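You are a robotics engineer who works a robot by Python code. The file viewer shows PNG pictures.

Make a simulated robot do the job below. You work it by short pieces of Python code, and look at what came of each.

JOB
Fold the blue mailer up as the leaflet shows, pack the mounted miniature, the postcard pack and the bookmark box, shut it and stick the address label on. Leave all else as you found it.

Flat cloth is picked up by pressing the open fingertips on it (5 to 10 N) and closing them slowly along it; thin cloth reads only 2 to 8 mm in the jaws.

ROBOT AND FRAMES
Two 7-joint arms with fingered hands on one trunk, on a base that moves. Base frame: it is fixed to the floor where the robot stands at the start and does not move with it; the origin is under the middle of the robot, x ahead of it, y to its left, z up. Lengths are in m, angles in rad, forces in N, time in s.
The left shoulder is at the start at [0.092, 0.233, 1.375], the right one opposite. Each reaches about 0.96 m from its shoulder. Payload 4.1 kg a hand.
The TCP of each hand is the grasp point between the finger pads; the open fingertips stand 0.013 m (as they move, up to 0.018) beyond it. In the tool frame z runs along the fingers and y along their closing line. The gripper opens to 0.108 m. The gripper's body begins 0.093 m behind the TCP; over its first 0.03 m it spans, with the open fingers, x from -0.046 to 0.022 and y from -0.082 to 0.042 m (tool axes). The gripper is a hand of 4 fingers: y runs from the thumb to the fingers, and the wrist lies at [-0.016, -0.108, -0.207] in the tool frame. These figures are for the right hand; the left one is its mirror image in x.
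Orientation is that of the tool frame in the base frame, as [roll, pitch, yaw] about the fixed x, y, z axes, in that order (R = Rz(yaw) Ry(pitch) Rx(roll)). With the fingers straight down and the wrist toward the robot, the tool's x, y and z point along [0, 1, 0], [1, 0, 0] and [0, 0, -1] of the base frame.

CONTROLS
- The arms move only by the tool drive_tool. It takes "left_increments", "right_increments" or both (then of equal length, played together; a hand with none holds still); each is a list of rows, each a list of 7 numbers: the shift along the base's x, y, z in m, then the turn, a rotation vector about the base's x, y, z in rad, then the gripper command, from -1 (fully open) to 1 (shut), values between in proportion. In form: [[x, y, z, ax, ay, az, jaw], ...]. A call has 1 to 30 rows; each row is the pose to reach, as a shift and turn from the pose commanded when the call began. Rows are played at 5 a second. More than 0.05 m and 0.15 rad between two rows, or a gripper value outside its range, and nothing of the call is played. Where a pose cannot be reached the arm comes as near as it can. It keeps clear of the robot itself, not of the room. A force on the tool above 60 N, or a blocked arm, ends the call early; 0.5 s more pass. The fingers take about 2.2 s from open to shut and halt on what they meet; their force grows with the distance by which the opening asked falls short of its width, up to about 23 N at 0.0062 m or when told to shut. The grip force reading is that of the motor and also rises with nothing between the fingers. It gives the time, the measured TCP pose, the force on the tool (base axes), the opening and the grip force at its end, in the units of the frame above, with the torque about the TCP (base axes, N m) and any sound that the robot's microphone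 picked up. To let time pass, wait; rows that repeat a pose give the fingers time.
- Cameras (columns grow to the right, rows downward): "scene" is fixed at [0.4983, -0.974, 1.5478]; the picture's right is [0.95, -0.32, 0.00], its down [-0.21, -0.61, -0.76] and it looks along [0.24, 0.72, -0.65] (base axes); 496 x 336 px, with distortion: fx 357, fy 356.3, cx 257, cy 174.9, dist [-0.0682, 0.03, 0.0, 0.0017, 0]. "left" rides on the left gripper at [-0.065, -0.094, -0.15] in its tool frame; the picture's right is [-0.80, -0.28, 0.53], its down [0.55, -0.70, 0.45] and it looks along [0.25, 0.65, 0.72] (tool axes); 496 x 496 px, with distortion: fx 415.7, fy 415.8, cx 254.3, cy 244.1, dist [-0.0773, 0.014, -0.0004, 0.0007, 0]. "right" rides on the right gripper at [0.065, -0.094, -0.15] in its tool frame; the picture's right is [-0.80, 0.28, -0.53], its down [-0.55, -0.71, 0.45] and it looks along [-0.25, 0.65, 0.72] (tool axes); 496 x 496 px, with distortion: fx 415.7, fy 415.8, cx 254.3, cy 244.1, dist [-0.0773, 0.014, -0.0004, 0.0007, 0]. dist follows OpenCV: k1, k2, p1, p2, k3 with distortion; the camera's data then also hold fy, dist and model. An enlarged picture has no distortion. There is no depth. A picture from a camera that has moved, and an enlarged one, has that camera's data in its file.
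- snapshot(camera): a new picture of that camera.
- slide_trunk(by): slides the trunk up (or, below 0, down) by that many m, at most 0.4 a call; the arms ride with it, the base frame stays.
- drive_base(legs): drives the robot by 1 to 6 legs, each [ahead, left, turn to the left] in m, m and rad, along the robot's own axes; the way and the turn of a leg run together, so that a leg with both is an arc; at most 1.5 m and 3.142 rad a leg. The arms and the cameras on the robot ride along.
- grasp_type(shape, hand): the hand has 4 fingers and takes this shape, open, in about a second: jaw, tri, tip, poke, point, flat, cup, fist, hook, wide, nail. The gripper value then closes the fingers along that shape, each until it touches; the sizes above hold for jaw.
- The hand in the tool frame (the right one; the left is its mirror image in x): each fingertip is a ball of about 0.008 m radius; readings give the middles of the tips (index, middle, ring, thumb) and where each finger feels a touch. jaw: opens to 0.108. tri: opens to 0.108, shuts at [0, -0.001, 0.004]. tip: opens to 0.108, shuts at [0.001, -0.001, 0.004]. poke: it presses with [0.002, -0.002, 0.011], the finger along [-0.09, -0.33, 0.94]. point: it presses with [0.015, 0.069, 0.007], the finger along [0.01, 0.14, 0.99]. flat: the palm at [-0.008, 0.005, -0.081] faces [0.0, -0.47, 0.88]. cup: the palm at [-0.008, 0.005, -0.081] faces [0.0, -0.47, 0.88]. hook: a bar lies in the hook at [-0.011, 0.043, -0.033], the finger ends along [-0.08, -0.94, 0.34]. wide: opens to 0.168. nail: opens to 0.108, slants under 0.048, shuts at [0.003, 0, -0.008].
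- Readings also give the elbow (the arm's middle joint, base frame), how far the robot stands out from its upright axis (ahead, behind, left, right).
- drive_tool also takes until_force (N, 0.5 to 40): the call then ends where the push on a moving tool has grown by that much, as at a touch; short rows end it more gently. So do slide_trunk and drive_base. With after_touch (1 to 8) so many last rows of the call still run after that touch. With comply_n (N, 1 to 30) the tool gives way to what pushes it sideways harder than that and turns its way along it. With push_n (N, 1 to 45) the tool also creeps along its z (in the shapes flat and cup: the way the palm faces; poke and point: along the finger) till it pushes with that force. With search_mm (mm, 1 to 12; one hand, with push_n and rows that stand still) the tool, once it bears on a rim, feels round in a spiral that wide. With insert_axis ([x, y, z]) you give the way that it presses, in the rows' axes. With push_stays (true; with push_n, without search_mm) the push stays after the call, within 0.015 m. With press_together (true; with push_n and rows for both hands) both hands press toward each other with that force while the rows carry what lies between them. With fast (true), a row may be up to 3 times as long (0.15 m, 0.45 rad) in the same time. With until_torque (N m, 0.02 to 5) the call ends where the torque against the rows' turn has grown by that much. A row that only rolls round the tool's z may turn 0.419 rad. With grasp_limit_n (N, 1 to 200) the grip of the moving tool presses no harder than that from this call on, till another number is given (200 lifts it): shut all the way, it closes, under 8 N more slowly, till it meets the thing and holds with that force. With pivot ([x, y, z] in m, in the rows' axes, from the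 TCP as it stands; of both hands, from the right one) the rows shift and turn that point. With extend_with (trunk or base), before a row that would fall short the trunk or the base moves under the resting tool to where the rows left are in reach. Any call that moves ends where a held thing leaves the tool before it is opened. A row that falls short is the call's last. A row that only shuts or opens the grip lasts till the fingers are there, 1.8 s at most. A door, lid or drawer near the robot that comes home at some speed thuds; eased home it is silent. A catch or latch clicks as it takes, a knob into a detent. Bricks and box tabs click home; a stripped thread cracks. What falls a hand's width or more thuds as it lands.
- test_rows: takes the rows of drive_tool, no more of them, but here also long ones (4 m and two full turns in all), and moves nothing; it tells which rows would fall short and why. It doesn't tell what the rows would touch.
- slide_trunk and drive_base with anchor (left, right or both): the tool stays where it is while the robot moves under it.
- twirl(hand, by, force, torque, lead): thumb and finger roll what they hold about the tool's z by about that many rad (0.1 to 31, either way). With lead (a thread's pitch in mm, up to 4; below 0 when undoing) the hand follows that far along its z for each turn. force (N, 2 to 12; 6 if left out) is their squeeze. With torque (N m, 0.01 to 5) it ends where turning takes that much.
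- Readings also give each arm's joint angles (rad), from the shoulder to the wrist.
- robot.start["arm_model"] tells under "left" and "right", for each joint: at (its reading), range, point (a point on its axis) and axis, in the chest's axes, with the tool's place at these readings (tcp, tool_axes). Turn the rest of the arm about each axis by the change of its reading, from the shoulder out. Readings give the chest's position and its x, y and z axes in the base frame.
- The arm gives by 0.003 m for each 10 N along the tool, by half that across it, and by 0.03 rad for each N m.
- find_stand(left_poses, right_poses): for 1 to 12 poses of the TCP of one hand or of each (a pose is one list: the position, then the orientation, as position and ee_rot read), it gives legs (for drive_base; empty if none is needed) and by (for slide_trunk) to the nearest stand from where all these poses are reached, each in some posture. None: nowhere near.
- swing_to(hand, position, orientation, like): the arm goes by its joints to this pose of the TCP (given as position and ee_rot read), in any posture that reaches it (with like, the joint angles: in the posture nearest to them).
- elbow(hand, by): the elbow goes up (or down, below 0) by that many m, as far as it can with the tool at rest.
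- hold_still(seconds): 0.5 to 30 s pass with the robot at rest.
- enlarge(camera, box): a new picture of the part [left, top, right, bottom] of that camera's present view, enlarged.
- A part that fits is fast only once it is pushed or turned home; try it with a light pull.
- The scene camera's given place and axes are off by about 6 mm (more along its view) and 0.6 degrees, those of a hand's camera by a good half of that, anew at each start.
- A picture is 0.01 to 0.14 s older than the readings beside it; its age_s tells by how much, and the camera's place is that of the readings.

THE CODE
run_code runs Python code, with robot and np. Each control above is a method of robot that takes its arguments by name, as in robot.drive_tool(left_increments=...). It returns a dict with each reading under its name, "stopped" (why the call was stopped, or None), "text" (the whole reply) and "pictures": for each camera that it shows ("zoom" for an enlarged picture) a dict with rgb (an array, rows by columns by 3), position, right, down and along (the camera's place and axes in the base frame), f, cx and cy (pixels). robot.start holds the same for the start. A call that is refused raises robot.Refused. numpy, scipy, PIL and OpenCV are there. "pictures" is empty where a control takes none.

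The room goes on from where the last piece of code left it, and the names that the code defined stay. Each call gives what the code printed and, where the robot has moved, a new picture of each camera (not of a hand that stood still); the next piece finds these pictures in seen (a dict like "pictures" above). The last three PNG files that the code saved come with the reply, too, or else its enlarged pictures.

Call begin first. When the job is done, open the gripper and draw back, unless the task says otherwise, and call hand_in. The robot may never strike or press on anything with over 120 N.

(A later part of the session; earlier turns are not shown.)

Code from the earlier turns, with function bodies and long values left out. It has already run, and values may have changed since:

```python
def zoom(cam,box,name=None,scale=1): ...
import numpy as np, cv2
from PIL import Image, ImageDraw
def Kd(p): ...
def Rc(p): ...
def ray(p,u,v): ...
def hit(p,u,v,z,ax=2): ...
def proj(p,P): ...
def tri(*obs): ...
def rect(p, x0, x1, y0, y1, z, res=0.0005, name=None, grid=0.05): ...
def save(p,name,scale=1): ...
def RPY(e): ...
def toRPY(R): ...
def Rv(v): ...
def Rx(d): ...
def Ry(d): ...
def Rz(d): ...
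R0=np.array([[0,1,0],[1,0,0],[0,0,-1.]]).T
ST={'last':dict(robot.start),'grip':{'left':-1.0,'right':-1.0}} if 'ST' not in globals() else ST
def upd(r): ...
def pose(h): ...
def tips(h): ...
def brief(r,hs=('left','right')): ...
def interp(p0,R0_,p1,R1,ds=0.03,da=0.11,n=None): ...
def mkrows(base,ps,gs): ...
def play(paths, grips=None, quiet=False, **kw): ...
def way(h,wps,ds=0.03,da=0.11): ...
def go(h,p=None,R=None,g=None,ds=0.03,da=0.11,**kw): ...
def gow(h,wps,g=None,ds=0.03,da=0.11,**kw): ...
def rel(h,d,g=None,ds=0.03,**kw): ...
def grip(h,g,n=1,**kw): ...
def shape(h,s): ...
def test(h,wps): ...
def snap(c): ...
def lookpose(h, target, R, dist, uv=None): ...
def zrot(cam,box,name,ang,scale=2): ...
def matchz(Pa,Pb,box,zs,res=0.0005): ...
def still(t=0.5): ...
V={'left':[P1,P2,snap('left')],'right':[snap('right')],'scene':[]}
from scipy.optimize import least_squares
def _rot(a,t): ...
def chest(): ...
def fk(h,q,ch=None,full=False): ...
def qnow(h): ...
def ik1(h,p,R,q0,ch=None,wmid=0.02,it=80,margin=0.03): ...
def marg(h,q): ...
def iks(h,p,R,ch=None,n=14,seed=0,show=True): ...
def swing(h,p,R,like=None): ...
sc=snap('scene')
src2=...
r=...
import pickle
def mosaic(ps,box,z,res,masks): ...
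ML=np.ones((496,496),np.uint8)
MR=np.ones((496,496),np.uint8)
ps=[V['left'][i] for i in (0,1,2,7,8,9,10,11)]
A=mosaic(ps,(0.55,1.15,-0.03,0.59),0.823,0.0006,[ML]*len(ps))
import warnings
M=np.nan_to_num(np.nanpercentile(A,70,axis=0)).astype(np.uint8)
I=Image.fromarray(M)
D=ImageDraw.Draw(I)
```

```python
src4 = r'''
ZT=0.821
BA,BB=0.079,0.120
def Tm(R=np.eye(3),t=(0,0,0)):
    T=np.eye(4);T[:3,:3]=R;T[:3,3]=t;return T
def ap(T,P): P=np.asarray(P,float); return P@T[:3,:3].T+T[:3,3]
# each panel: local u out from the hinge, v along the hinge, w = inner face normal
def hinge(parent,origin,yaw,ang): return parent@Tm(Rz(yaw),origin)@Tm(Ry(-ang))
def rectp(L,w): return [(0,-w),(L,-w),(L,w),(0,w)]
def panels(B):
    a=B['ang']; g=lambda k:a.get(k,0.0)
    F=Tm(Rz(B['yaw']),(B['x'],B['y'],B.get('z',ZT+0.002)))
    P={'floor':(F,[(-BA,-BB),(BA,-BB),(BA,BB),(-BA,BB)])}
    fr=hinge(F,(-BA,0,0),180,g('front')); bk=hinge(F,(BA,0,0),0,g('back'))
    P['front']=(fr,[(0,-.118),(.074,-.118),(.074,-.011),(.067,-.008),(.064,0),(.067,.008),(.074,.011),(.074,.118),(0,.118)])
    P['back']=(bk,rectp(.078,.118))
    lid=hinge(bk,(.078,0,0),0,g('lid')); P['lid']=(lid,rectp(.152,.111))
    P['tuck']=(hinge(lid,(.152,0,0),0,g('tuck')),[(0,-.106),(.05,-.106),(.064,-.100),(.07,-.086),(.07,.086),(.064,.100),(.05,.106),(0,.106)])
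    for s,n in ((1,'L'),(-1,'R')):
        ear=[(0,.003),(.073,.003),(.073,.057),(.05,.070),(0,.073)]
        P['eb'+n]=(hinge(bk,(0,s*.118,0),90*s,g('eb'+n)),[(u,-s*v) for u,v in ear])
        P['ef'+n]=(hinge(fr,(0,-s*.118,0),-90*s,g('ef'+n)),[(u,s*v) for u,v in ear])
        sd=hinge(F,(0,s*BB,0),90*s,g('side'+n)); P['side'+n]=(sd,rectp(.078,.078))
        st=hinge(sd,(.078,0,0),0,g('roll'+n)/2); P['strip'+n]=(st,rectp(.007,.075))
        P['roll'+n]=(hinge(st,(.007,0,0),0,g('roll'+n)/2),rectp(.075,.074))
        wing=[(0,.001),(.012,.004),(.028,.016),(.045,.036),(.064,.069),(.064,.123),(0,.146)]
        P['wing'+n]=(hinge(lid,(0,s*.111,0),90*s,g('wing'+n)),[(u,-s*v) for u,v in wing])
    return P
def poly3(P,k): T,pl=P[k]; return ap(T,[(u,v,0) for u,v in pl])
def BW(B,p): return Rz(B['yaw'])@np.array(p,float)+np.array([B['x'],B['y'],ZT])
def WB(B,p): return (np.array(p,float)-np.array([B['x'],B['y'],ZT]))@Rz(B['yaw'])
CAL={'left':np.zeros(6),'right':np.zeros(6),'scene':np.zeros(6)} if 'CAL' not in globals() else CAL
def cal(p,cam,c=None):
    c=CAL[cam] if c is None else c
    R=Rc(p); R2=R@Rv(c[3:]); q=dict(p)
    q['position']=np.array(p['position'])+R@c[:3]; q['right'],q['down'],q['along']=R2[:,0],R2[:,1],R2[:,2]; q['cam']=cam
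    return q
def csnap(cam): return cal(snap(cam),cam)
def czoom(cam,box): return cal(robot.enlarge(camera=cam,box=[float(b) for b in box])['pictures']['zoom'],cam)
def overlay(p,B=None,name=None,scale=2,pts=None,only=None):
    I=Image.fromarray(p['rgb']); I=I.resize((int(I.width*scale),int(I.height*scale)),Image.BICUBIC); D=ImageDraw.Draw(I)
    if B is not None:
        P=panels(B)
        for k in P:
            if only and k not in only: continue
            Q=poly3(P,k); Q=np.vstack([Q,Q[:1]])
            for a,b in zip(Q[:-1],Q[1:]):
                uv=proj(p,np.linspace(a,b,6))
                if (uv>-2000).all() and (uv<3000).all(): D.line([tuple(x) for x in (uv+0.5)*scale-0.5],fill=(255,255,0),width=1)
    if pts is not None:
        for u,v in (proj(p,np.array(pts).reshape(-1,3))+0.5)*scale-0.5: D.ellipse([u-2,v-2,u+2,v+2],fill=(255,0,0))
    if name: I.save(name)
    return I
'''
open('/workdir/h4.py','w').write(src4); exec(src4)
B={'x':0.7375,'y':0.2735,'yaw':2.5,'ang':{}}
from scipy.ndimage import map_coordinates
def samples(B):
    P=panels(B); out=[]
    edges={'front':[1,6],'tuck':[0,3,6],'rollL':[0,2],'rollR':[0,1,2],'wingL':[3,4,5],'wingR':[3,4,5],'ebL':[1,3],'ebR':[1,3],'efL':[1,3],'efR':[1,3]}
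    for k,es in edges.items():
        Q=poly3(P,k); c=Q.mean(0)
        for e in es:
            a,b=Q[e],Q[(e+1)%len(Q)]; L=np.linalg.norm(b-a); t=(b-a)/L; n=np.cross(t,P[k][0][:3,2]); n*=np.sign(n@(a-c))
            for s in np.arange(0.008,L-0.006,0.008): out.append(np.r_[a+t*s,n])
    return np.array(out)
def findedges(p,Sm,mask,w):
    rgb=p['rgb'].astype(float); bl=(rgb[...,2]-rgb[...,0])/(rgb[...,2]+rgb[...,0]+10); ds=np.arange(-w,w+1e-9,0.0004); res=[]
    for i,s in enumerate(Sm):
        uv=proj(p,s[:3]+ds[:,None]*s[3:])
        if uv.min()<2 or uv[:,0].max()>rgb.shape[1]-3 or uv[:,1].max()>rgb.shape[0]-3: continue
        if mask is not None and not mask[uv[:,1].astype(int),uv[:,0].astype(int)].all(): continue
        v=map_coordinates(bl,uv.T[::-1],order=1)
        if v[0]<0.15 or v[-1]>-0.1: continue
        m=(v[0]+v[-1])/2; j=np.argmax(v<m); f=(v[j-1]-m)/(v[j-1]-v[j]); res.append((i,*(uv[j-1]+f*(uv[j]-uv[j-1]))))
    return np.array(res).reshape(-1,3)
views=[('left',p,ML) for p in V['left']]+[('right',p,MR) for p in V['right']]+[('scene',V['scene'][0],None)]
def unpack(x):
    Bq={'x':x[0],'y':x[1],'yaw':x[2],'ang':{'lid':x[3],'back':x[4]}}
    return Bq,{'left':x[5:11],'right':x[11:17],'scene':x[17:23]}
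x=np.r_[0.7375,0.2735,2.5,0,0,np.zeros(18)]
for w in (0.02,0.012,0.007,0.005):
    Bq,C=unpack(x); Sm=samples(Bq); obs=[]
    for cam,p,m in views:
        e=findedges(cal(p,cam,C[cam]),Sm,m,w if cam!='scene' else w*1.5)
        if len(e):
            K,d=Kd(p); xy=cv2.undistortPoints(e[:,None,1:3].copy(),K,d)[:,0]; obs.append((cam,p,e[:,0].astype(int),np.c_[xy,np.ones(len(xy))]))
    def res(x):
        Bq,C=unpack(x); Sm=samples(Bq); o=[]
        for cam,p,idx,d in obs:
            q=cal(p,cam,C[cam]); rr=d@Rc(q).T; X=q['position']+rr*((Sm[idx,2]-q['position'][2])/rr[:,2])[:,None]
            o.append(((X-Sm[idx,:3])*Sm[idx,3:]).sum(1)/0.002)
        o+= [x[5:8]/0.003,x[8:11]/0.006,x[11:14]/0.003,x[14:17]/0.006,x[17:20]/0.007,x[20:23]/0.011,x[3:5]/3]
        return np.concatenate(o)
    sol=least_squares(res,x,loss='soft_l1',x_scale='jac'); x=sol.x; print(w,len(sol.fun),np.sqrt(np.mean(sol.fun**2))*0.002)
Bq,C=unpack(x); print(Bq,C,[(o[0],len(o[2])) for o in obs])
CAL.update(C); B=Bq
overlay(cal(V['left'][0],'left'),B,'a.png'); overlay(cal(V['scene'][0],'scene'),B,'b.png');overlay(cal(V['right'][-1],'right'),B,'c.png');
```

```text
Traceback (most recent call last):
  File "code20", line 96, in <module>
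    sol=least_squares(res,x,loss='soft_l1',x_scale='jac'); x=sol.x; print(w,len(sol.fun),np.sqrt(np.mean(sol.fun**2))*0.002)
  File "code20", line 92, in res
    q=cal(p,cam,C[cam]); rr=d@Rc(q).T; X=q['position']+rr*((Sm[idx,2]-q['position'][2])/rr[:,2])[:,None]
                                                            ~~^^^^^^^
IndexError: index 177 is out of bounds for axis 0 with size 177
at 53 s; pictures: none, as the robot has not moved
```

```python
def samples(B):
    P=panels(B); out=[]
    edges={'front':[1,6],'tuck':[0,3,6],'rollL':[0,2],'rollR':[0,1,2],'wingL':[3,4,5],'wingR':[3,4,5],'ebL':[1,3],'ebR':[1,3],'efL':[1,3],'efR':[1,3]}
    for k,es in edges.items():
        Q=poly3(P,k); c=Q.mean(0)
        for e in es:
            a,b=Q[e],Q[(e+1)%len(Q)]; L=np.linalg.norm(b-a); t=(b-a)/L; n=np.cross(t,P[k][0][:3,2]); n*=np.sign(n@(a-c))
            for s in np.arange(0.008,round(L,5)-0.00613,0.008): out.append(np.r_[a+t*s,n])
    return np.array(out)
x=np.r_[0.7375,0.2735,2.5,0,0,np.zeros(18)]
for w in (0.02,0.012,0.007,0.005):
    Bq,C=unpack(x); Sm=samples(Bq); obs=[]
    for cam,p,m in views:
        e=findedges(cal(p,cam,C[cam]),Sm,m,w if cam!='scene' else w*1.5)
        if len(e):
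            K,d=Kd(p); xy=cv2.undistortPoints(e[:,None,1:3].copy(),K,d)[:,0]; obs.append((cam,p,e[:,0].astype(int),np.c_[xy,np.ones(len(xy))]))
    sol=least_squares(res,x,loss='soft_l1',x_scale='jac'); x=sol.x; print(w,len(sol.fun),np.sqrt(np.mean(sol.fun**2))*0.002)
Bq,C=unpack(x); print(Bq,C,[(o[0],len(o[2])) for o in obs])
CAL.update(C); B=Bq
overlay(cal(V['left'][0],'left'),B,'a.png'); overlay(cal(V['scene'][0],'scene'),B,'b.png');overlay(cal(V['right'][-1],'right'),B,'c.png');
```

```text
0.02 1591 0.0017629882469912686
0.012 1707 0.0016115187451538238
0.007 1777 0.0015173119299239986
0.005 1673 0.0012280570262603123
{'x': np.float64(0.7347168914316559), 'y': np.float64(0.2809425054019869), 'yaw': np.float64(2.327464984479616), 'ang': {'lid': np.float64(0.7957403244573693), 'back': np.float64(-1.4607480099716956)}} {'left': array([-0.0023,  0.0012,  0.0043, -0.0106, -0.0025, -0.0003]), 'right': array([-0.0011,  0.002 , -0.    , -0.0092,  0.0036,  0.0017]), 'scene': array([-0.0149, -0.0144, -0.0141, -0.0053, -0.0109,  0.0074])} [('left', 76), ('left', 94), ('left', 80), ('left', 81), ('left', 69), ('left', 70), ('left', 76), ('left', 68), ('left', 82), ('left', 42), ('left', 36), ('left', 62), ('right', 42), ('right', 45), ('right', 71), ('right', 71), ('right', 71), ('right', 68), ('right', 64), ('right', 85), ('right', 68), ('right', 59), ('scene', 173)]
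at 53 s; pictures: a.png, b.png, c.png
```

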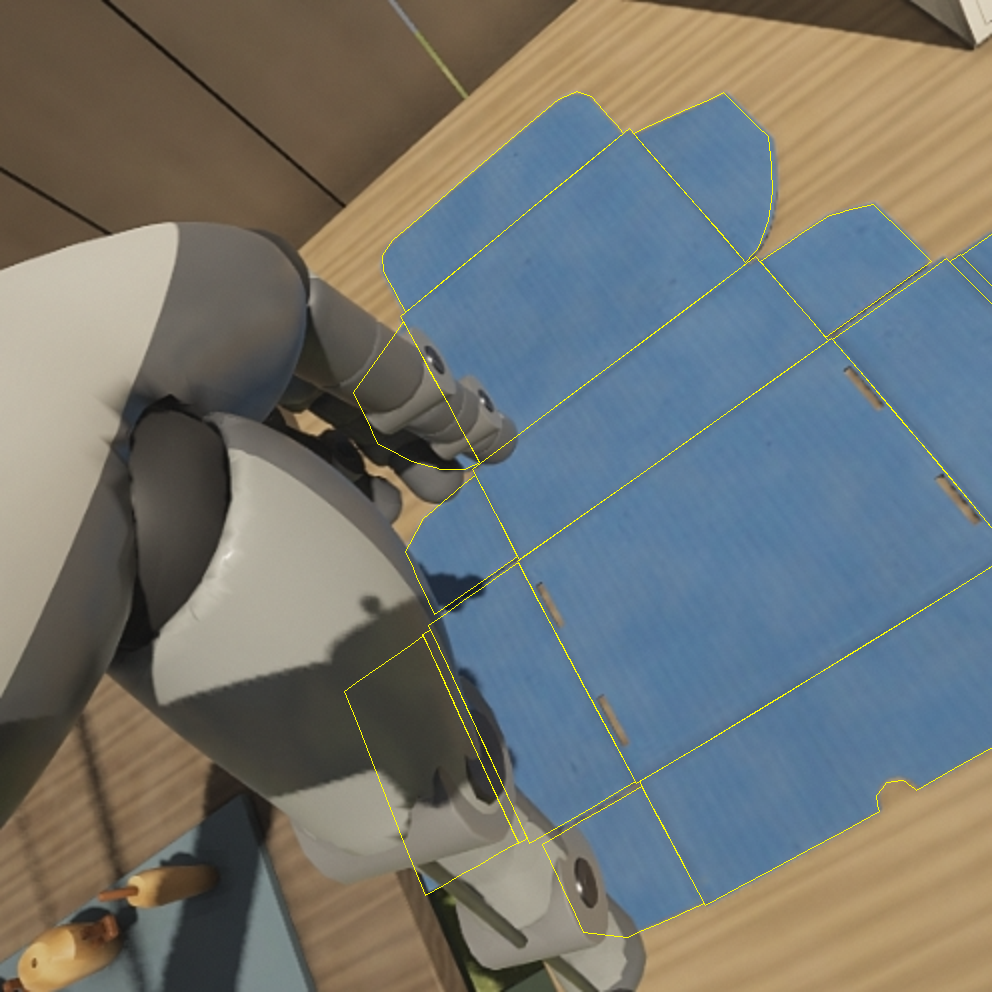

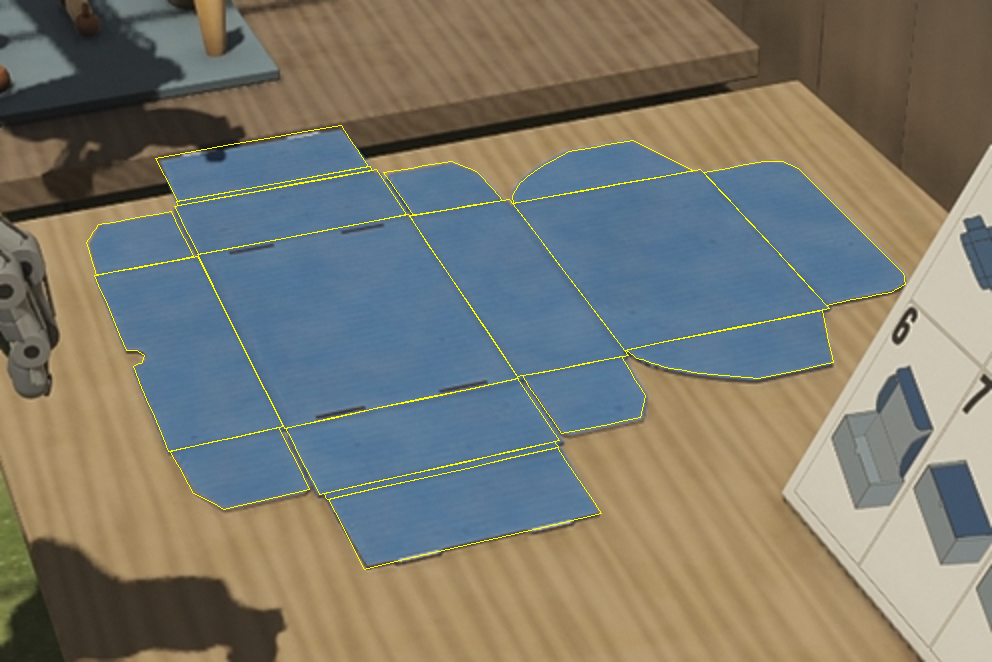

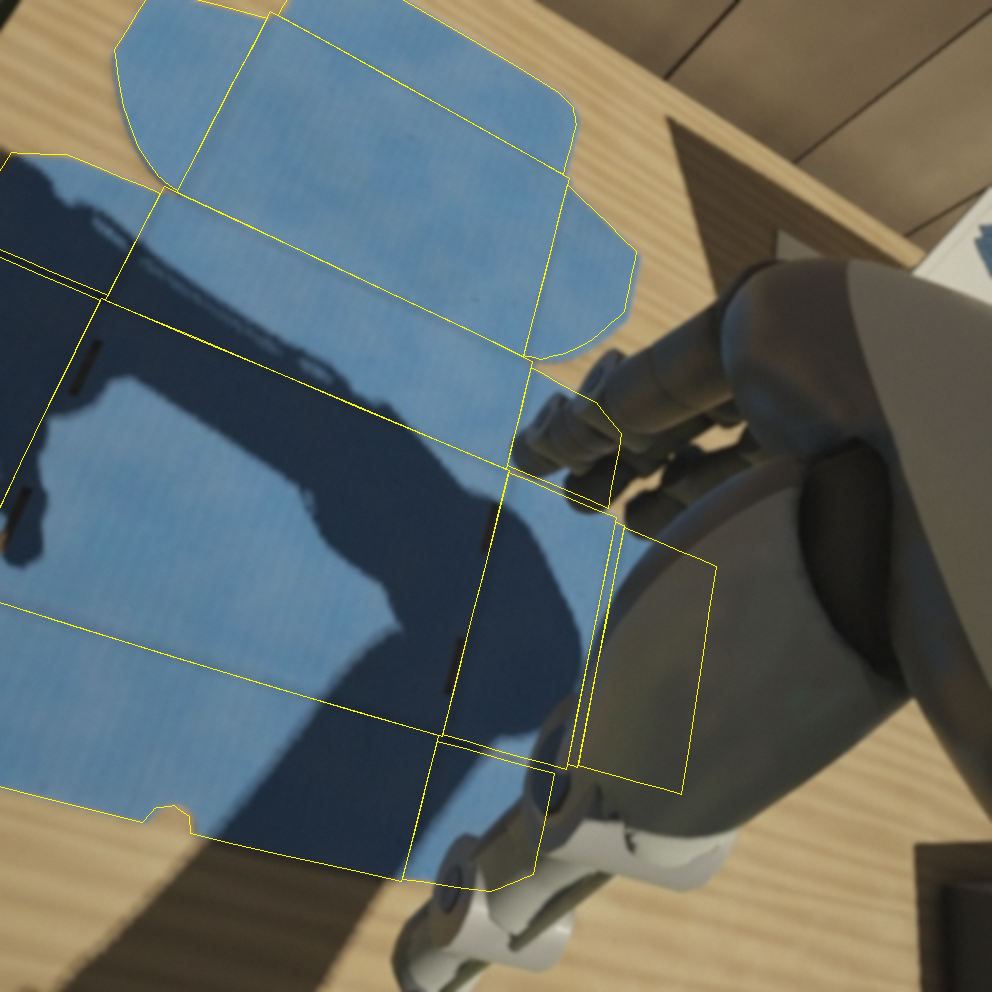

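```python
shape('left','nail')
r=play({'left':way('left',[([0.62,0.36,0.95],R0)]),'right':way('right',[([0.62,0.10,0.93],Rz(45)@Ry(-20)@R0)])},{'left':0.4})
r=still(1.0); print(r['left_fingertips'],r['left_finger_gap'])
def zat(cam,P,size,name=None,B=None,pts=None,scale=2,only=None):
    p=csnap(cam); u,v=proj(p,np.array(P,float)); W,H=(496,336) if cam=='scene' else (496,496)
    sx=size; sy=size*H/W
    u=np.clip(u,sx/2,W-sx/2); v=np.clip(v,sy/2,H-sy/2)
    z=czoom(cam,[u-sx/2,v-sy/2,u+sx/2,v+sy/2])
    if name: overlay(z,B,name,scale,pts,only)
    return z
z=zat('right',pose('left')[0]+[0,0,0.03],200,'a.png',pts=tips('left'))
z=zat('scene',pose('left')[0]+[0,0,0.03],90,'b.png',pts=np.vstack([tips('left'),tips('right')]))
```

```text
left nail [[0.0005, 0.0604, 0.0032], [0.0088, -0.0033, -0.0485], [0.0267, -0.0083, -0.0549], [0.0066, -0.0613, 0.0023]] None
t=57.6 stop=None
  l p=[0.6203 0.3584 0.9503] e=[-180.    -0.1   90. ] F=[ 0.8  1.  -0.8] gap=0.0324 gf=0.0
  r p=[0.6191 0.0991 0.9296] e=[160.1  -0.1 134.8] F=[-0.1 -0.2 -0.1] gap=0.1078 gf=0.0
[[-0.0009, 0.0245, -0.0071], [0.0091, -0.004, -0.051], [0.0268, -0.0075, -0.0592], [-0.0004, -0.0242, -0.0087]] 0.0324
at 59 s; pictures: scene, right, left, a.png, b.png
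```

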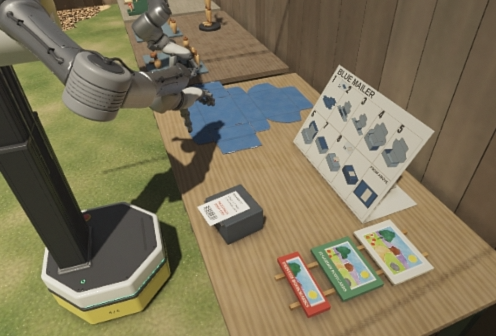

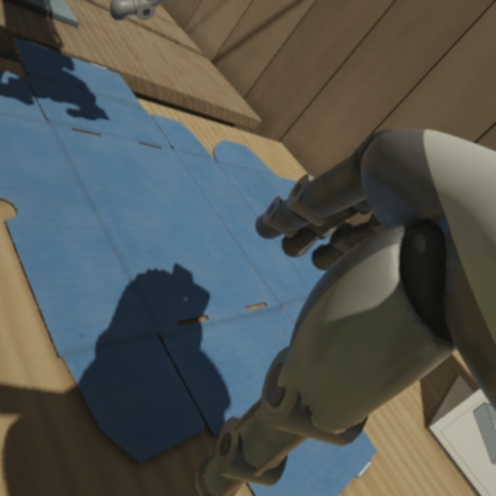

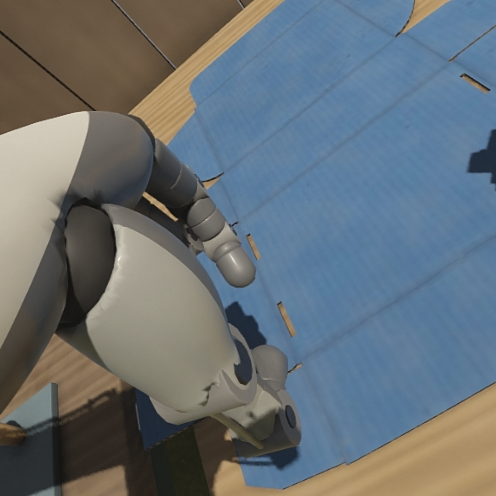

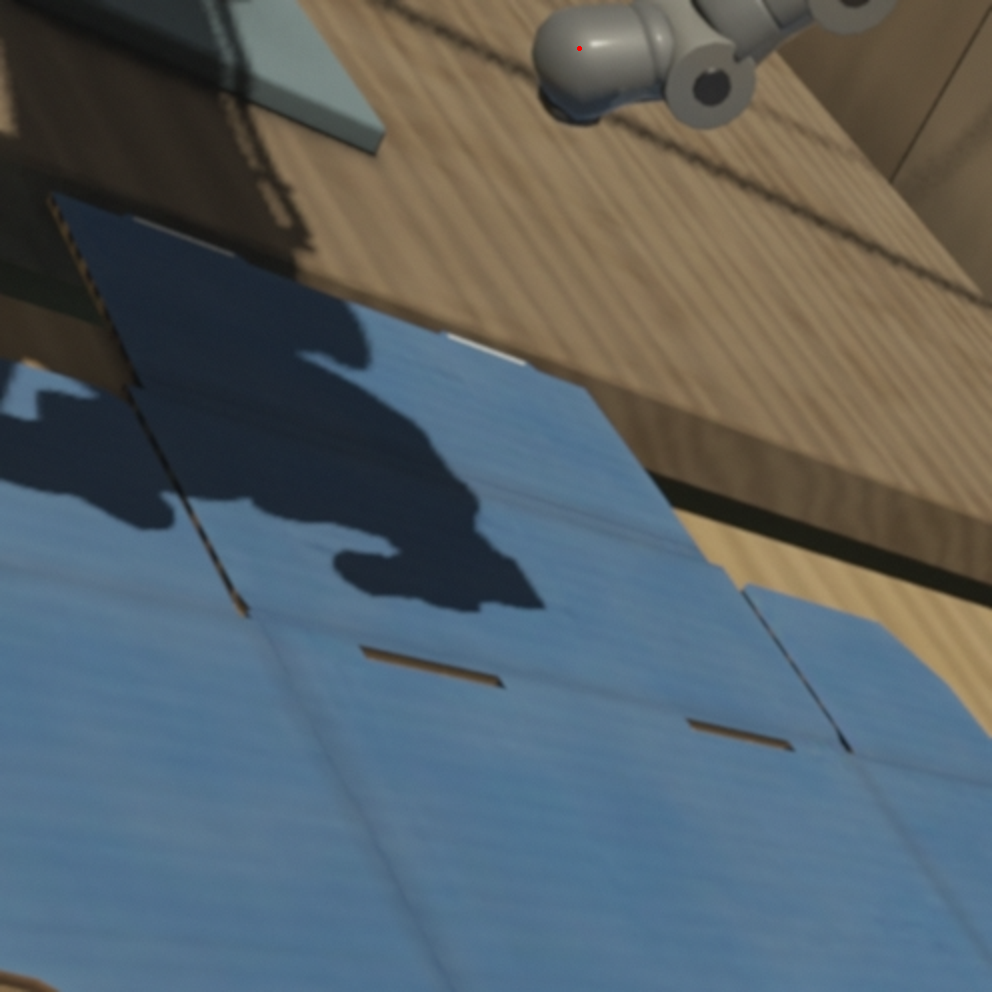

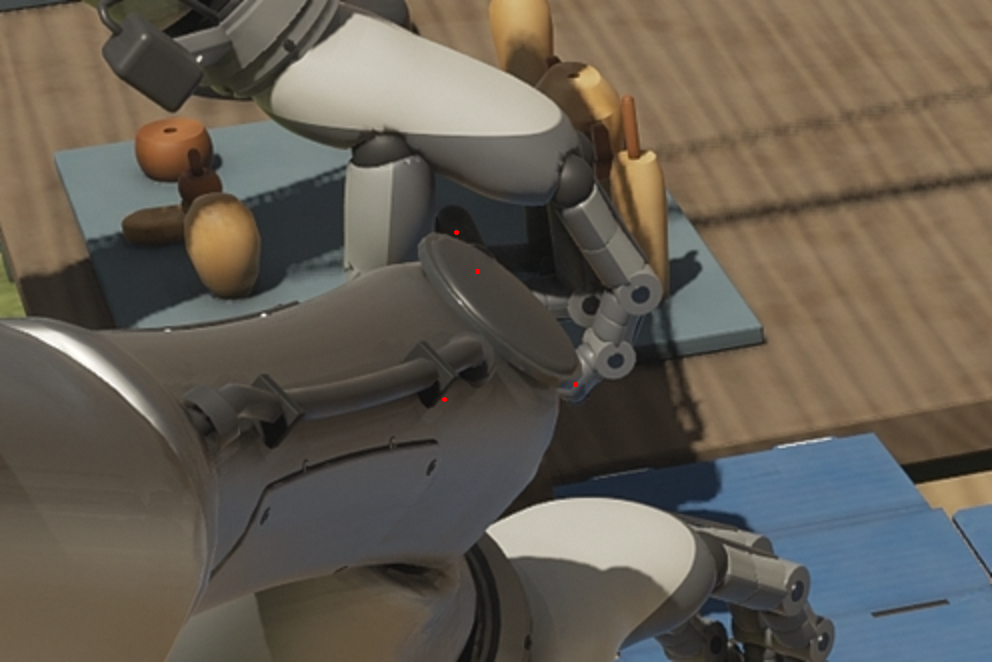

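```python
r=play({'left':way('left',[([0.62,0.30,0.86],R0)]),'right':way('right',[([0.66,0.06,0.93],Rz(55)@Ry(-25)@R0)])})
r=still(0.6)
z=zat('right',pose('left')[0]+[0,0,0.02],160,'a.png',pts=tips('left'))
```

```text
t=59.9 stop=None
  l p=[0.6215 0.2998 0.8583] e=[-179.9   -0.3   89.9] F=[ 1.   0.  -0.3] gap=0.0324 gf=0.1
  r p=[0.6609 0.0607 0.9288] e=[154.9   0.1 145.2] F=[-0.9 -0.5 -0.8] gap=0.1078 gf=0.1
at 60 s; pictures: scene, right, left, a.png
```

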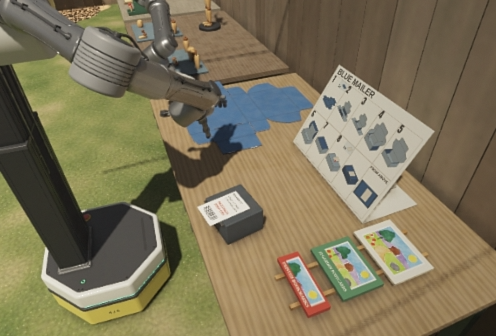

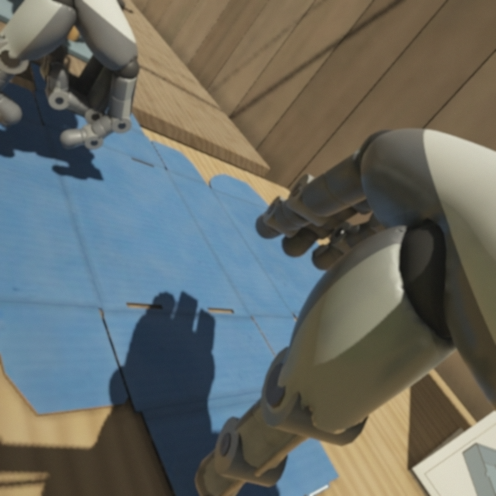

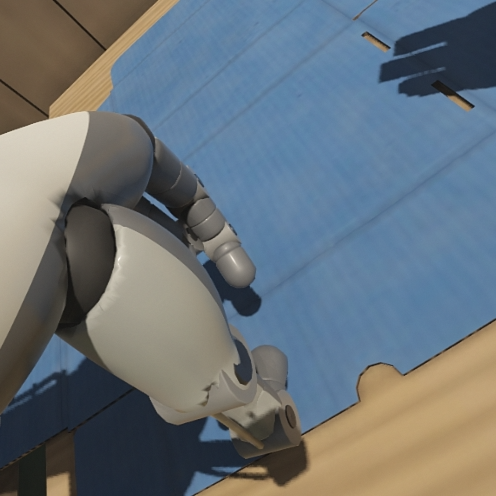

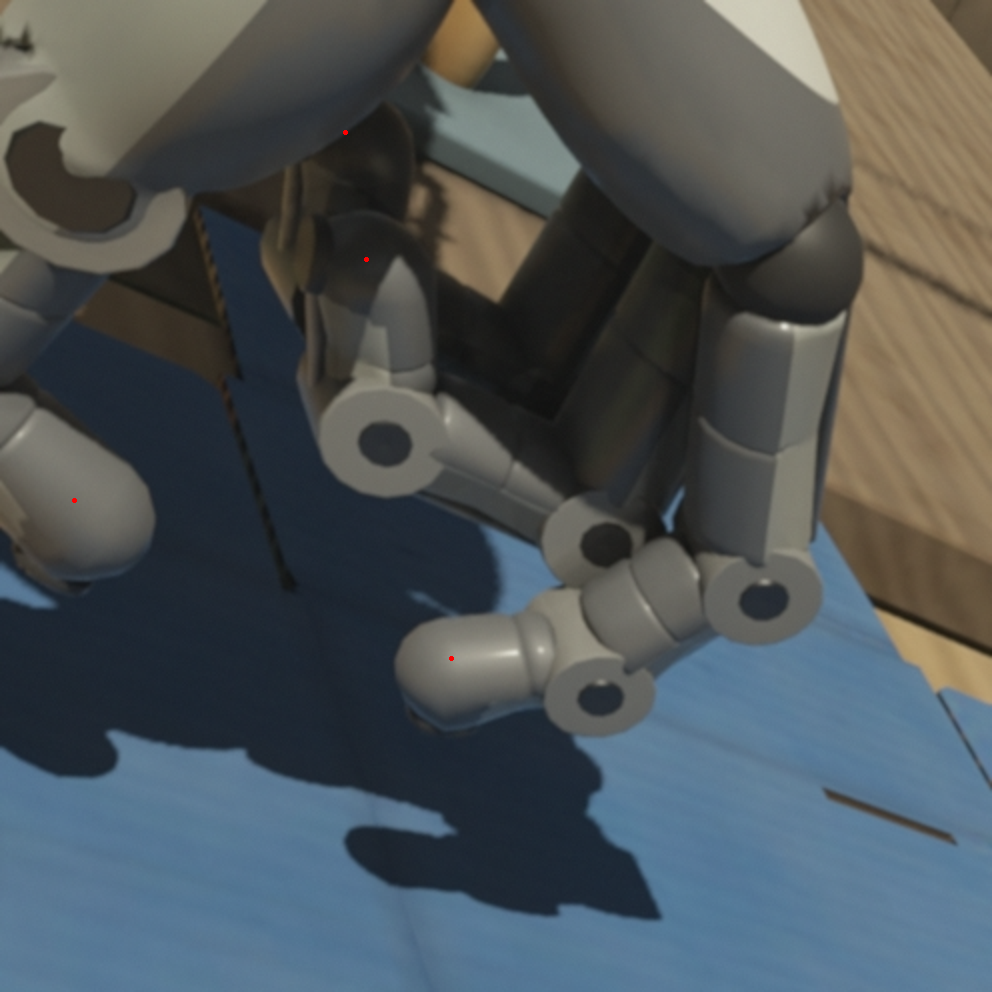

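```python
r=play({'left':way('left',[([0.60,0.36,0.95],R0),([0.60,0.50,1.05],Rz(-20)@Ry(5)@R0)])})
r=gow('right',[([0.70,0.15,0.97],Rz(10)@R0),(BW(B,[0,0,0.04]),Rz(B['yaw'])@Ry(1)@R0)])
r=rel('right',[0,0,-0.035],ds=0.004,until_force=4)
print(tips('right'))
```

```text
t=63.4 stop=None
  l p=[0.5988 0.4999 1.0515] e=[-175.6    0.2   70.2] F=[ 0.1  0.2 -0.1] gap=0.0324 gf=0.1
t=67.0 stop=None
  r p=[0.7328 0.2824 0.86  ] e=[-179.     0.4   92.1] F=[-0.7  1.3  0.4] gap=0.1078 gf=0.0
t=69.2 stop=stopped in row 9 (right hand): the force on the tool changed by as much as was asked; the commanded pose now lies on the row's line, as far along as the tool got
  r p=[0.7357 0.2827 0.8367] e=[-179.2    0.2   92.2] F=[-0.3 -0.4  0.1] gap=0.1074 gf=0.1
  | right_touch: [-, [-0.0113, 0.064, 0.0128], -, -]
  | stopped in row 9 (right hand): the force on the tool changed by as much as was asked; the commanded pose now lies on the row's line, as far along as the tool got
[[0.7967 0.2948 0.8314]
 [0.7977 0.2755 0.833 ]
 [0.7984 0.2572 0.836 ]
 [0.6748 0.2736 0.8353]]
at 69 s; pictures: scene, right, left
```

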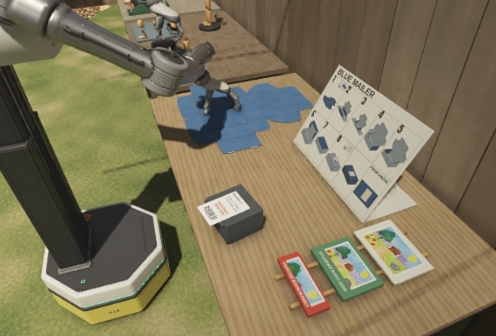

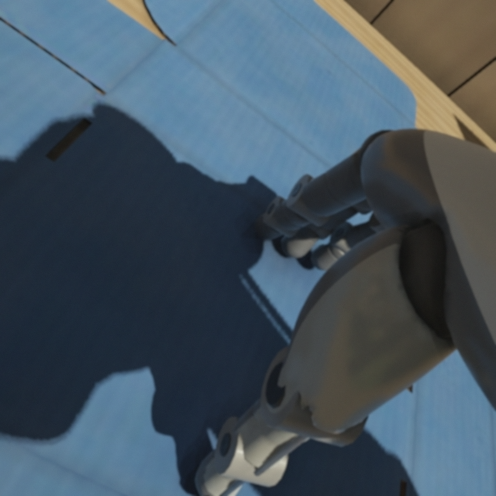

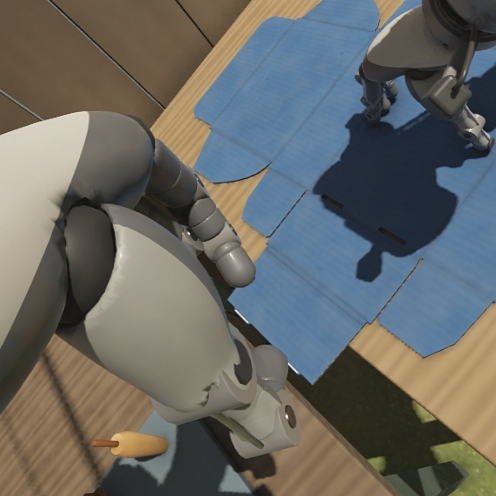

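```python
r=go('right',pose('right')[0],Rz(B['yaw'])@Ry(-0.8)@R0,push_n=6)
p0=pose('right')[0]
r=go('right',p0+[-0.025,-0.08,0],Rz(0)@Ry(-0.8)@R0,ds=0.008,push_n=6)
r=still(0.5); brief(r,('right',)); print(r['right_mean force'])
```

```text
t=69.8 stop=None
  r p=[0.7352 0.282  0.8348] e=[179.2  -0.1  92.2] F=[ 0.6 -1.  -0.7] gap=0.1079 gf=0.1
  | right_touch: [-, [-0.013, 0.0642, 0.0127], -, -]
t=72.5 stop=None
  r p=[0.7105 0.2033 0.8336] e=[178.6  -0.1  90.8] F=[1.3 2.3 7.1] gap=0.1052 gf=0.0
  | right_touch: [-, [-0.0121, 0.0636, 0.0131], -, [-0.0067, -0.0618, 0.0084]]
t=73.0 stop=None
  r p=[0.7105 0.2032 0.8339] e=[178.4  -0.1  90.6] F=[0.4 2.5 7.8] gap=0.1059 gf=0.1
  | left_mean force: [0.23, 0.17, 0.13]
  | right_mean force: [0.43, 2.47, 6.98]
  | right_touch: [-, [-0.0116, 0.0628, 0.0125], -, [-0.0075, -0.0624, 0.0102]]
[0.43, 2.47, 6.98]
at 73 s; pictures: scene, right
```

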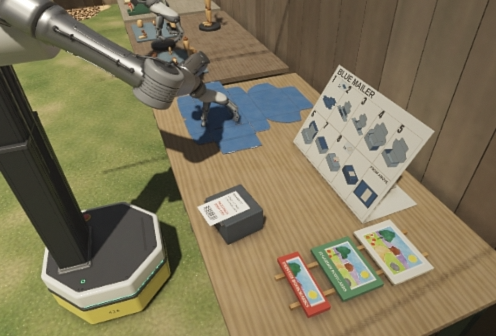

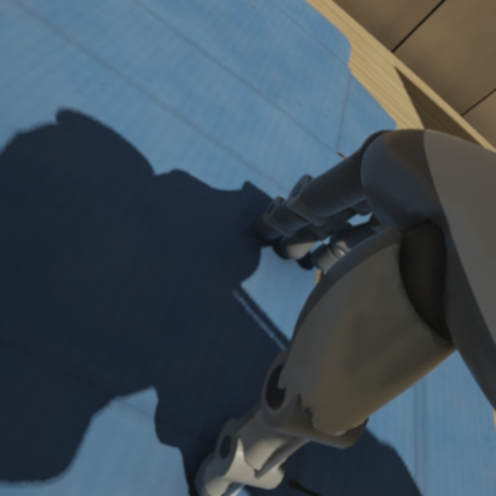

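```python
r=rel('right',[0,0,0.07]); shape('right','poke')
r=play({'left':way('left',[([0.60,0.40,1.08],Rz(-10)@Ry(10)@R0)]),'right':way('right',[([0.66,0.05,1.0],Rz(15)@Ry(5)@R0)])})
still()
def fitflat(B,vs,ws=(0.012,0.006,0.004)):
    x=np.array([B['x'],B['y'],B['yaw']])
    mk=lambda x:dict(B,x=x[0],y=x[1],yaw=x[2])
    for w in ws:
        Sm=samples(mk(x)); ob=[]
        for p,m in vs:
            e=findedges(p,Sm,m,w)
            for i,u,v in e: ob.append((int(i),hit(p,u,v,Sm[int(i),2])))
        idx=[o[0] for o in ob]; X=np.array([o[1] for o in ob])
        f=lambda x:(lambda S_:((X-S_[idx,:3])*S_[idx,3:]).sum(1)/0.001)(samples(mk(x)))
        s=least_squares(f,x,loss='soft_l1',x_scale=[.001,.001,.3]); x=s.x
    print('fit',x,len(idx),np.sqrt(np.mean(s.fun**2))); return mk(x)
B={'x':0.711,'y':0.202,'yaw':0.8,'ang':{},'z':ZT+0.002}
pl=csnap('left'); pr=csnap('right'); ps=czoom('scene',[165,60,325,170])
for v in [(pl,ML),(pr,MR),(ps,None)]: fitflat(B,[v])
B=fitflat(B,[(pl,ML),(pr,MR),(ps,None)])
overlay(pl,B,'a.png')
```

```text
t=74.9 stop=None
  r p=[0.7113 0.2005 0.9021] e=[179.2  -0.1  90.4] F=[0.7 0.1 0.6] gap=0.1059 gf=0.1
right poke [[0.0022, 0.0059, 0.0044], [-0.0099, -0.0038, -0.0491], [-0.0266, -0.007, -0.0561], [0.0065, -0.0007, -0.0405]] None
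t=78.9 stop=None
  l p=[0.5984 0.3978 1.0805] e=[-170.     0.    79.9] F=[0.3 0.6 0.1] gap=0.0324 gf=0.1
  r p=[0.6602 0.0491 0.9975] e=[-174.9   -0.2  104.6] F=[ 0.6  0.1 -0.2] gap=0.0000 gf=0.0
Traceback (most recent call last):
  File "code26", line 19, in <module>
    for v in [(pl,ML),(pr,MR),(ps,None)]: fitflat(B,[v])
                                          ~~~~~~~^^^^^^^
  File "code26", line 15, in fitflat
    s=least_squares(f,x,loss='soft_l1',x_scale=[.001,.001,.3]); x=s.x
  File "code26", line 14, in <lambda>
    f=lambda x:(lambda S_:((X-S_[idx,:3])*S_[idx,3:]).sum(1)/0.001)(samples(mk(x)))
               ~~~~~~~~~~~~~~~~~~~~~~~~~~~~~~~~~~~~~~~~~~~~~~~~~~~~^^^^^^^^^^^^^^^^
  File "code26", line 14, in <lambda>
    f=lambda x:(lambda S_:((X-S_[idx,:3])*S_[idx,3:]).sum(1)/0.001)(samples(mk(x)))
                            ~^~~~~~~~~~~
ValueError: operands could not be broadcast together with shapes (0,) (0,3)
at 79 s; pictures: scene, right, left, 110_zoom.png
```

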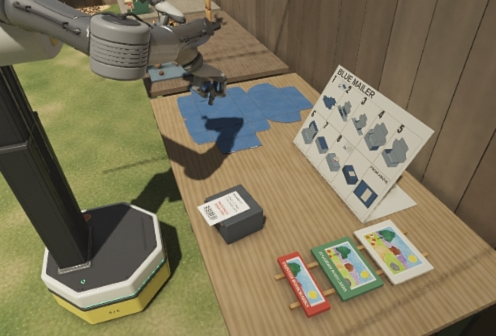

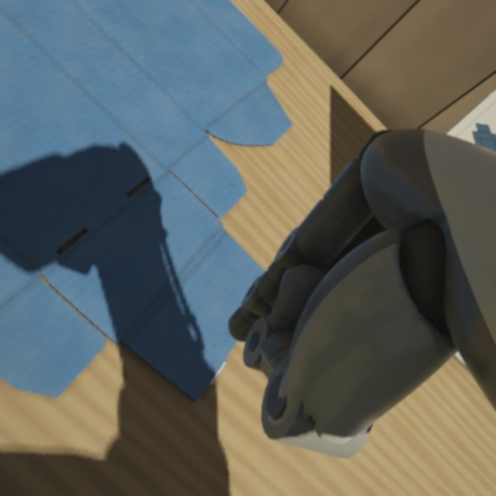

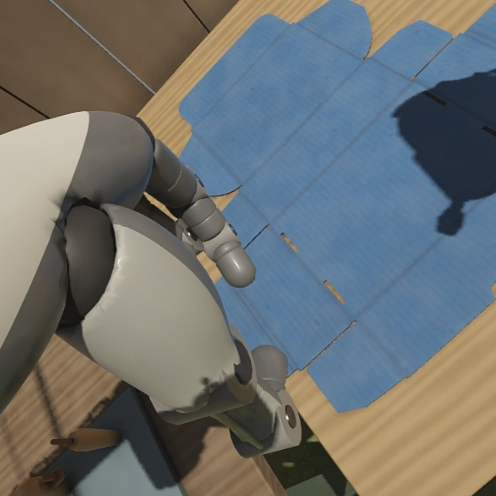

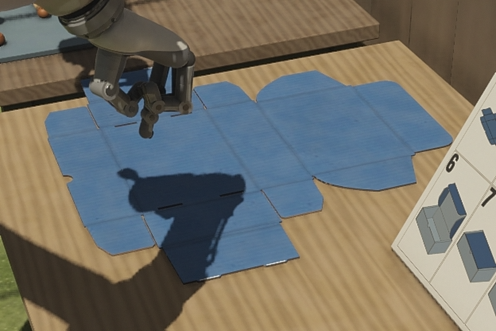

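```python
B={'x':0.7347,'y':0.2809,'yaw':2.33,'ang':{},'z':ZT+0.002}
B=fitflat(B,[(pl,ML),(pr,MR),(ps,None)])
shape('left','poke'); still()
print(ST['last']['left_fingertips'],ST['last']['right_fingertips'])
def tipoff(h,i=0): return np.array(ST['last'][h+'_fingertips'][i])
def at(h,P,R,i=0,off=None): 
    o=tipoff(h,i) if off is None else np.array(off)
    return (np.array(P,float)-R@o,R)
Rl=Rz(-15)@Ry(-28)@R0; Rr=Rz(15)@Ry(-28)@R0
r=play({'left':way('left',[at('left',BW(B,[0,0.09,0.10]),Rl),at('left',BW(B,[0,0.09,0.025]),Rl)]),'right':way('right',[at('right',BW(B,[0,-0.09,0.10]),Rr),at('right',BW(B,[0,-0.09,0.025]),Rr)])})
for h in ('left','right'):
    r=rel(h,[0,0,-0.025],ds=0.004,until_force=3); print(tips(h)[0])
```

```text
fit [0.7346 0.2797 2.1548] 181 1.0207425999380182
left poke [[-0.0021, 0.0055, 0.0053], [0.0098, -0.0028, -0.0454], [0.0274, -0.0079, -0.0561], [-0.0066, 0.0001, -0.0408]] None
[[-0.0018, 0.0016, 0.0026], [0.0088, -0.0045, -0.0493], [0.027, -0.0082, -0.0599], [-0.0055, -0.0026, -0.0445]] [[0.0027, -0.0001, 0.0029], [-0.0106, -0.0036, -0.0499], [-0.0275, -0.0081, -0.0589], [0.0061, -0.0035, -0.0441]]
t=83.1 stop=None
  l p=[0.6754 0.3841 0.9898] e=[168.3   0.7  77.3] F=[0.  0.1 0.1] gap=0.0000 gf=0.1
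  r p=[0.7098 0.1372 0.9511] e=[164.4   0.1 105.1] F=[ 0.2  0.6 -0.6] gap=0.0000 gf=0.1
  | right hand out of reach, approached as far as the arm can: row 4 (row 4: joint 5 at its end (1 is at the shoulder); short by 0.006 m and 0.017 rad)
t=85.6 stop=None
  l p=[0.6752 0.3835 0.9679] e=[168.3   0.7  77.3] F=[ 0.1 -0.4 -0.2] gap=0.0000 gf=0.0
[0.6767 0.3812 0.9642]
t=87.3 stop=None
  r p=[0.71   0.1352 0.9308] e=[164.5  -0.1 105. ] F=[-0.2 -0.7  0.4] gap=0.0000 gf=0.1
  | right hand out of reach, approached as far as the arm can: row 7 (row 7: joint 5 at its end (1 is at the shoulder); short by 0.004 m and 0.0 rad)
[0.71  0.138 0.928]
at 87 s; pictures: scene, right, left
```

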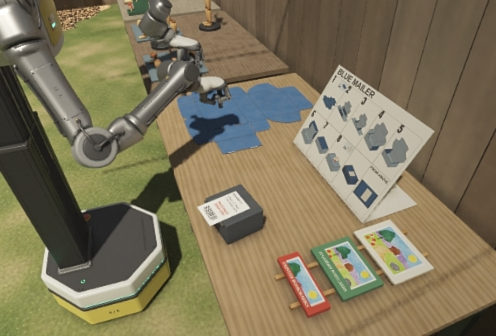

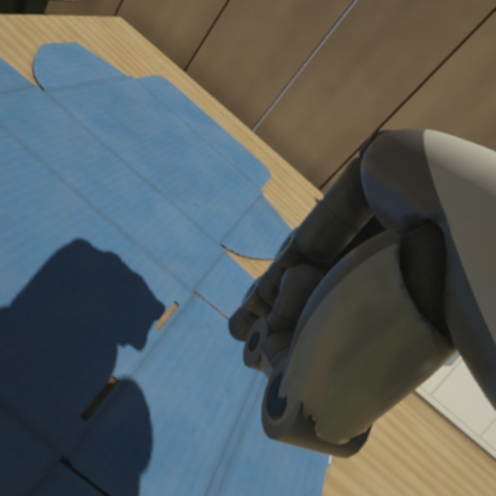

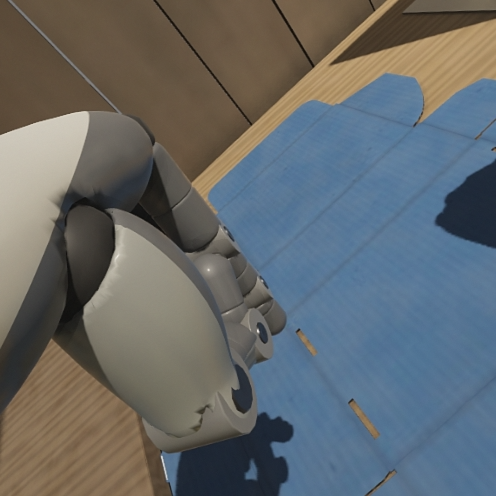

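```python
print(qnow('left'),qnow('right'),chest()[0])
QA=np.array([1.4,0.86,-1.6,1.79,-2.34,1.06,-1.61]); QB=np.array([0.8,0.66,-1.1,1.8,0.35,-1.3,1.3])
for dz in (0,-0.12):
  ch=(chest()[0]+[0,0,dz],chest()[1])
  for nm,Q in (('A',QA),('B',QB)):
    print(nm,dz)
    for th in (-25,0,30,55):
        s='tilt %3d: '%th
        q,e=ik1('right',np.array([0.72,0.15,0.88]),Ry(-th)@R0,Q,ch,wmid=0.05); q0=q
        res_={}
        for seq in ((0,30,60,90,120,150),(-30,-60,-90)):
            q=q0
            for yw in seq:
                q,e=ik1('right',np.array([0.72,0.15,0.88]),Rz(yw)@Ry(-th)@R0,q,ch,wmid=0.05,it=60)
                m=marg('right',q); res_[yw]='%4d:%s '%(yw,('%.1f/j%d'%(m.min(),m.argmin()+1)) if e<0.003 else '  --  ')
        print(s+''.join(res_[k] for k in sorted(res_)))
```

```text
[ 1.25   0.923 -1.63   2.112 -2.836  1.105 -1.454] [ 0.241  0.504 -0.382  1.95  -2.866  1.058 -2.758] [0.1245 0.2618 1.3561]
A 0
tilt -25:  -90:0.8/j6  -60:0.9/j6  -30:0.9/j3    0:0.9/j7   30:0.3/j7   60:  --     90:  --    120:  --    150:  --   
tilt   0:  -90:0.5/j6  -60:0.6/j6  -30:0.5/j5    0:0.3/j5   30:0.5/j5   60:0.3/j3   90:0.1/j3  120:0.0/j5  150:  --   
tilt  30:  -90:0.1/j6  -60:0.3/j6  -30:0.3/j3    0:  --     30:  --     60:  --     90:0.3/j5  120:  --    150:  --   
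tilt  55:  -90:  --    -60:0.0/j6  -30:0.1/j6    0:  --     30:  --     60:  --     90:  --    120:  --    150:  --   
B 0
tilt -25:  -90:0.2/j7  -60:0.6/j6  -30:0.7/j6    0:0.8/j6   30:0.9/j4   60:0.9/j4   90:0.9/j6  120:0.9/j6  150:0.8/j6 
tilt   0:  -90:0.1/j6  -60:0.2/j6  -30:0.3/j6    0:0.7/j4   30:0.7/j4   60:0.7/j4   90:0.9/j4  120:0.8/j6  150:0.5/j6 
tilt  30:  -90:  --    -60:0.2/j2  -30:0.5/j2    0:0.8/j2   30:0.8/j4   60:1.1/j4   90:1.0/j4  120:0.2/j3  150:  --   
tilt  55:  -90:  --    -60:0.2/j2  -30:0.5/j2    0:0.8/j2   30:0.3/j7   60:  --     90:  --    120:  --    150:  --   
A -0.12
tilt -25:  -90:0.7/j6  -60:0.8/j6  -30:0.8/j6    0:0.9/j7   30:0.3/j7   60:  --     90:  --    120:  --    150:  --   
tilt   0:  -90:0.5/j6  -60:0.6/j6  -30:0.7/j5    0:0.5/j5   30:0.7/j5   60:  --     90:  --    120:  --    150:  --   
tilt  30:  -90:0.1/j6  -60:0.3/j6  -30:0.3/j3    0:  --     30:  --     60:0.5/j5   90:0.3/j5  120:0.1/j5  150:  --   
tilt  55:  -90:  --    -60:0.0/j6  -30:0.1/j3    0:  --     30:  --     60:  --     90:  --    120:  --    150:  --   
B -0.12
tilt -25:  -90:0.0/j7  -60:0.5/j7  -30:0.6/j4    0:0.6/j4   30:0.7/j4   60:0.7/j4   90:0.7/j4  120:0.7/j4  150:0.7/j6 
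tilt   0:  -90:  --    -60:0.2/j7  -30:0.4/j6    0:0.4/j4   30:0.4/j4   60:0.5/j4   90:0.7/j4  120:0.7/j6  150:0.5/j6 
tilt  30:  -90:  --    -60:0.2/j2  -30:0.4/j2    0:0.5/j4   30:0.5/j4   60:0.6/j4   90:1.0/j3  120:0.5/j6  150:  --   
tilt  55:  -90:  --    -60:0.2/j2  -30:0.5/j2    0:0.7/j4   30:0.6/j7   60:  --     90:  --    120:  --    150:  --
at 87 s; pictures: none, as the robot has not moved
```

```python
src2=src2.replace("    if not quiet: brief(r,tuple(paths))\n","    if not quiet: brief(r,tuple(paths))\n    if 'out of reach' in r['text']: raise RuntimeError('short of reach')\n")
open('/workdir/h2.py','w').write(src2); exec(src2)
r=play({'left':way('left',[([0.66,0.45,1.18],R0)]),'right':way('right',[([0.66,0.0,1.18],R0)])})
for h in ('right','left'):
    p=[0.68,0.0,1.18] if h=='right' else [0.68,0.48,1.18]
    q,e=ik1(h,np.array(p),Ry(-15)@R0,QB,wmid=0.05); print(q,e)
    swing(h,p,Ry(-15)@R0,q)
```

```text
t=89.8 stop=None
  l p=[0.6587 0.4515 1.1794] e=[180.   -0.5  89.7] F=[-0.1 -0.1  0.4] gap=0.0000 gf=0.0
  r p=[0.6588 0.0008 1.1777] e=[179.6  -0.1  90.5] F=[ 0.5 -0.5  0.8] gap=0.0000 gf=0.1
[ 0.7351  1.3308 -0.8844  2.4833  0.4632 -1.3558  1.4245] 0.021867466580048706
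t=94.6 stop=None
  r p=[ 0.6799 -0.0003  1.1793] e=[165.2  -0.3  89.8] F=[ 0.4 -0.8  0.7] gap=0.0000 gf=0.0
[ 0.564  1.14  -0.616  2.52   0.469 -1.524  1.237]
[ 0.9133  1.2099 -1.0527  2.4833  0.4416 -1.4873  1.5101] 0.02629241248914565
t=98.4 stop=None
  l p=[0.6803 0.4794 1.1804] e=[165.2   0.2  90.1] F=[0.  0.2 0.1] gap=0.0000 gf=0.1
[ 0.71   1.049 -0.768  2.52   0.433 -1.63   1.311]
at 98 s; pictures: scene, right, left
```

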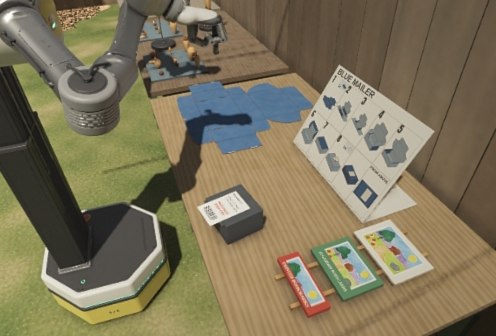

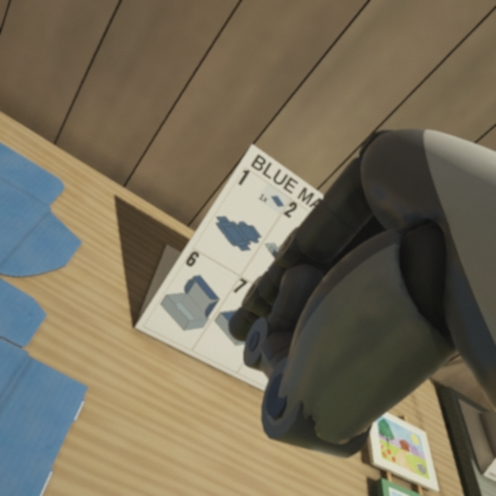

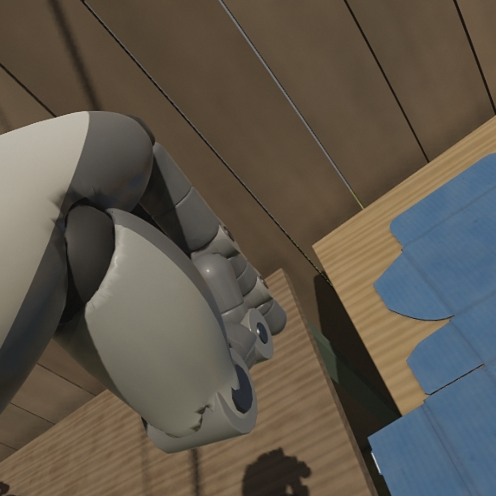

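```python
Rl=Rz(-15)@Ry(-28)@R0; Rr=Rz(15)@Ry(-28)@R0
r=play({'left':way('left',[at('left',BW(B,[0,0.12,0.15]),Rl),at('left',BW(B,[0,0.09,0.025]),Rl)]),'right':way('right',[at('right',BW(B,[0,-0.12,0.15]),Rr),at('right',BW(B,[0,-0.09,0.025]),Rr)])})
for h in ('left','right'):
    r=rel(h,[0,0,-0.025],ds=0.004,until_force=3); print(tips(h)[0],qnow(h))
```

```text
t=102.3 stop=None
  l p=[0.7295 0.3726 0.8484] e=[151.7  -0.2  74.9] F=[-0.2 -0.4  0.5] gap=0.0000 gf=0.0
  r p=[0.739  0.1855 0.848 ] e=[152.2   0.1 104.9] F=[-0.2 -0.1  0.4] gap=0.0000 gf=0.1
t=104.2 stop=stopped in row 7 (left hand): the force on the tool changed by as much as was asked; the commanded pose now lies on the row's line, as far along as the tool got
  l p=[0.7301 0.3724 0.8315] e=[151.7  -0.1  74.9] F=[-0.5 -1.   1.1] gap=0.0000 gf=0.0
  | left_touch: [[-0.0046, -0.0001, 0.0102], -, -, -]
  | stopped in row 7 (left hand): the force on the tool changed by as much as was asked; the commanded pose now lies on the row's line, as far along as the tool got
[0.7313 0.3693 0.8291] [ 0.253  0.518 -0.955  1.538 -0.717 -0.586  1.457]
t=106.1 stop=stopped in row 7 (right hand): the force on the tool changed by as much as was asked; the commanded pose now lies on the row's line, as far along as the tool got
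  r p=[0.7387 0.1857 0.8321] e=[152.2   0.1 104.9] F=[-0.4  0.9  1.6] gap=0.0000 gf=0.1
  | left_touch: [[-0.0034, -0.0029, 0.0087], -, -, -]
  | right_touch: [[0.0018, -0.0022, 0.0094], -, -, -]
  | stopped in row 7 (right hand): the force on the tool changed by as much as was asked; the commanded pose now lies on the row's line, as far along as the tool got
[0.7406 0.188  0.8301] [ 0.281  0.447 -0.963  1.504 -0.684 -0.632  1.408]
at 106 s; pictures: scene, right, left
```

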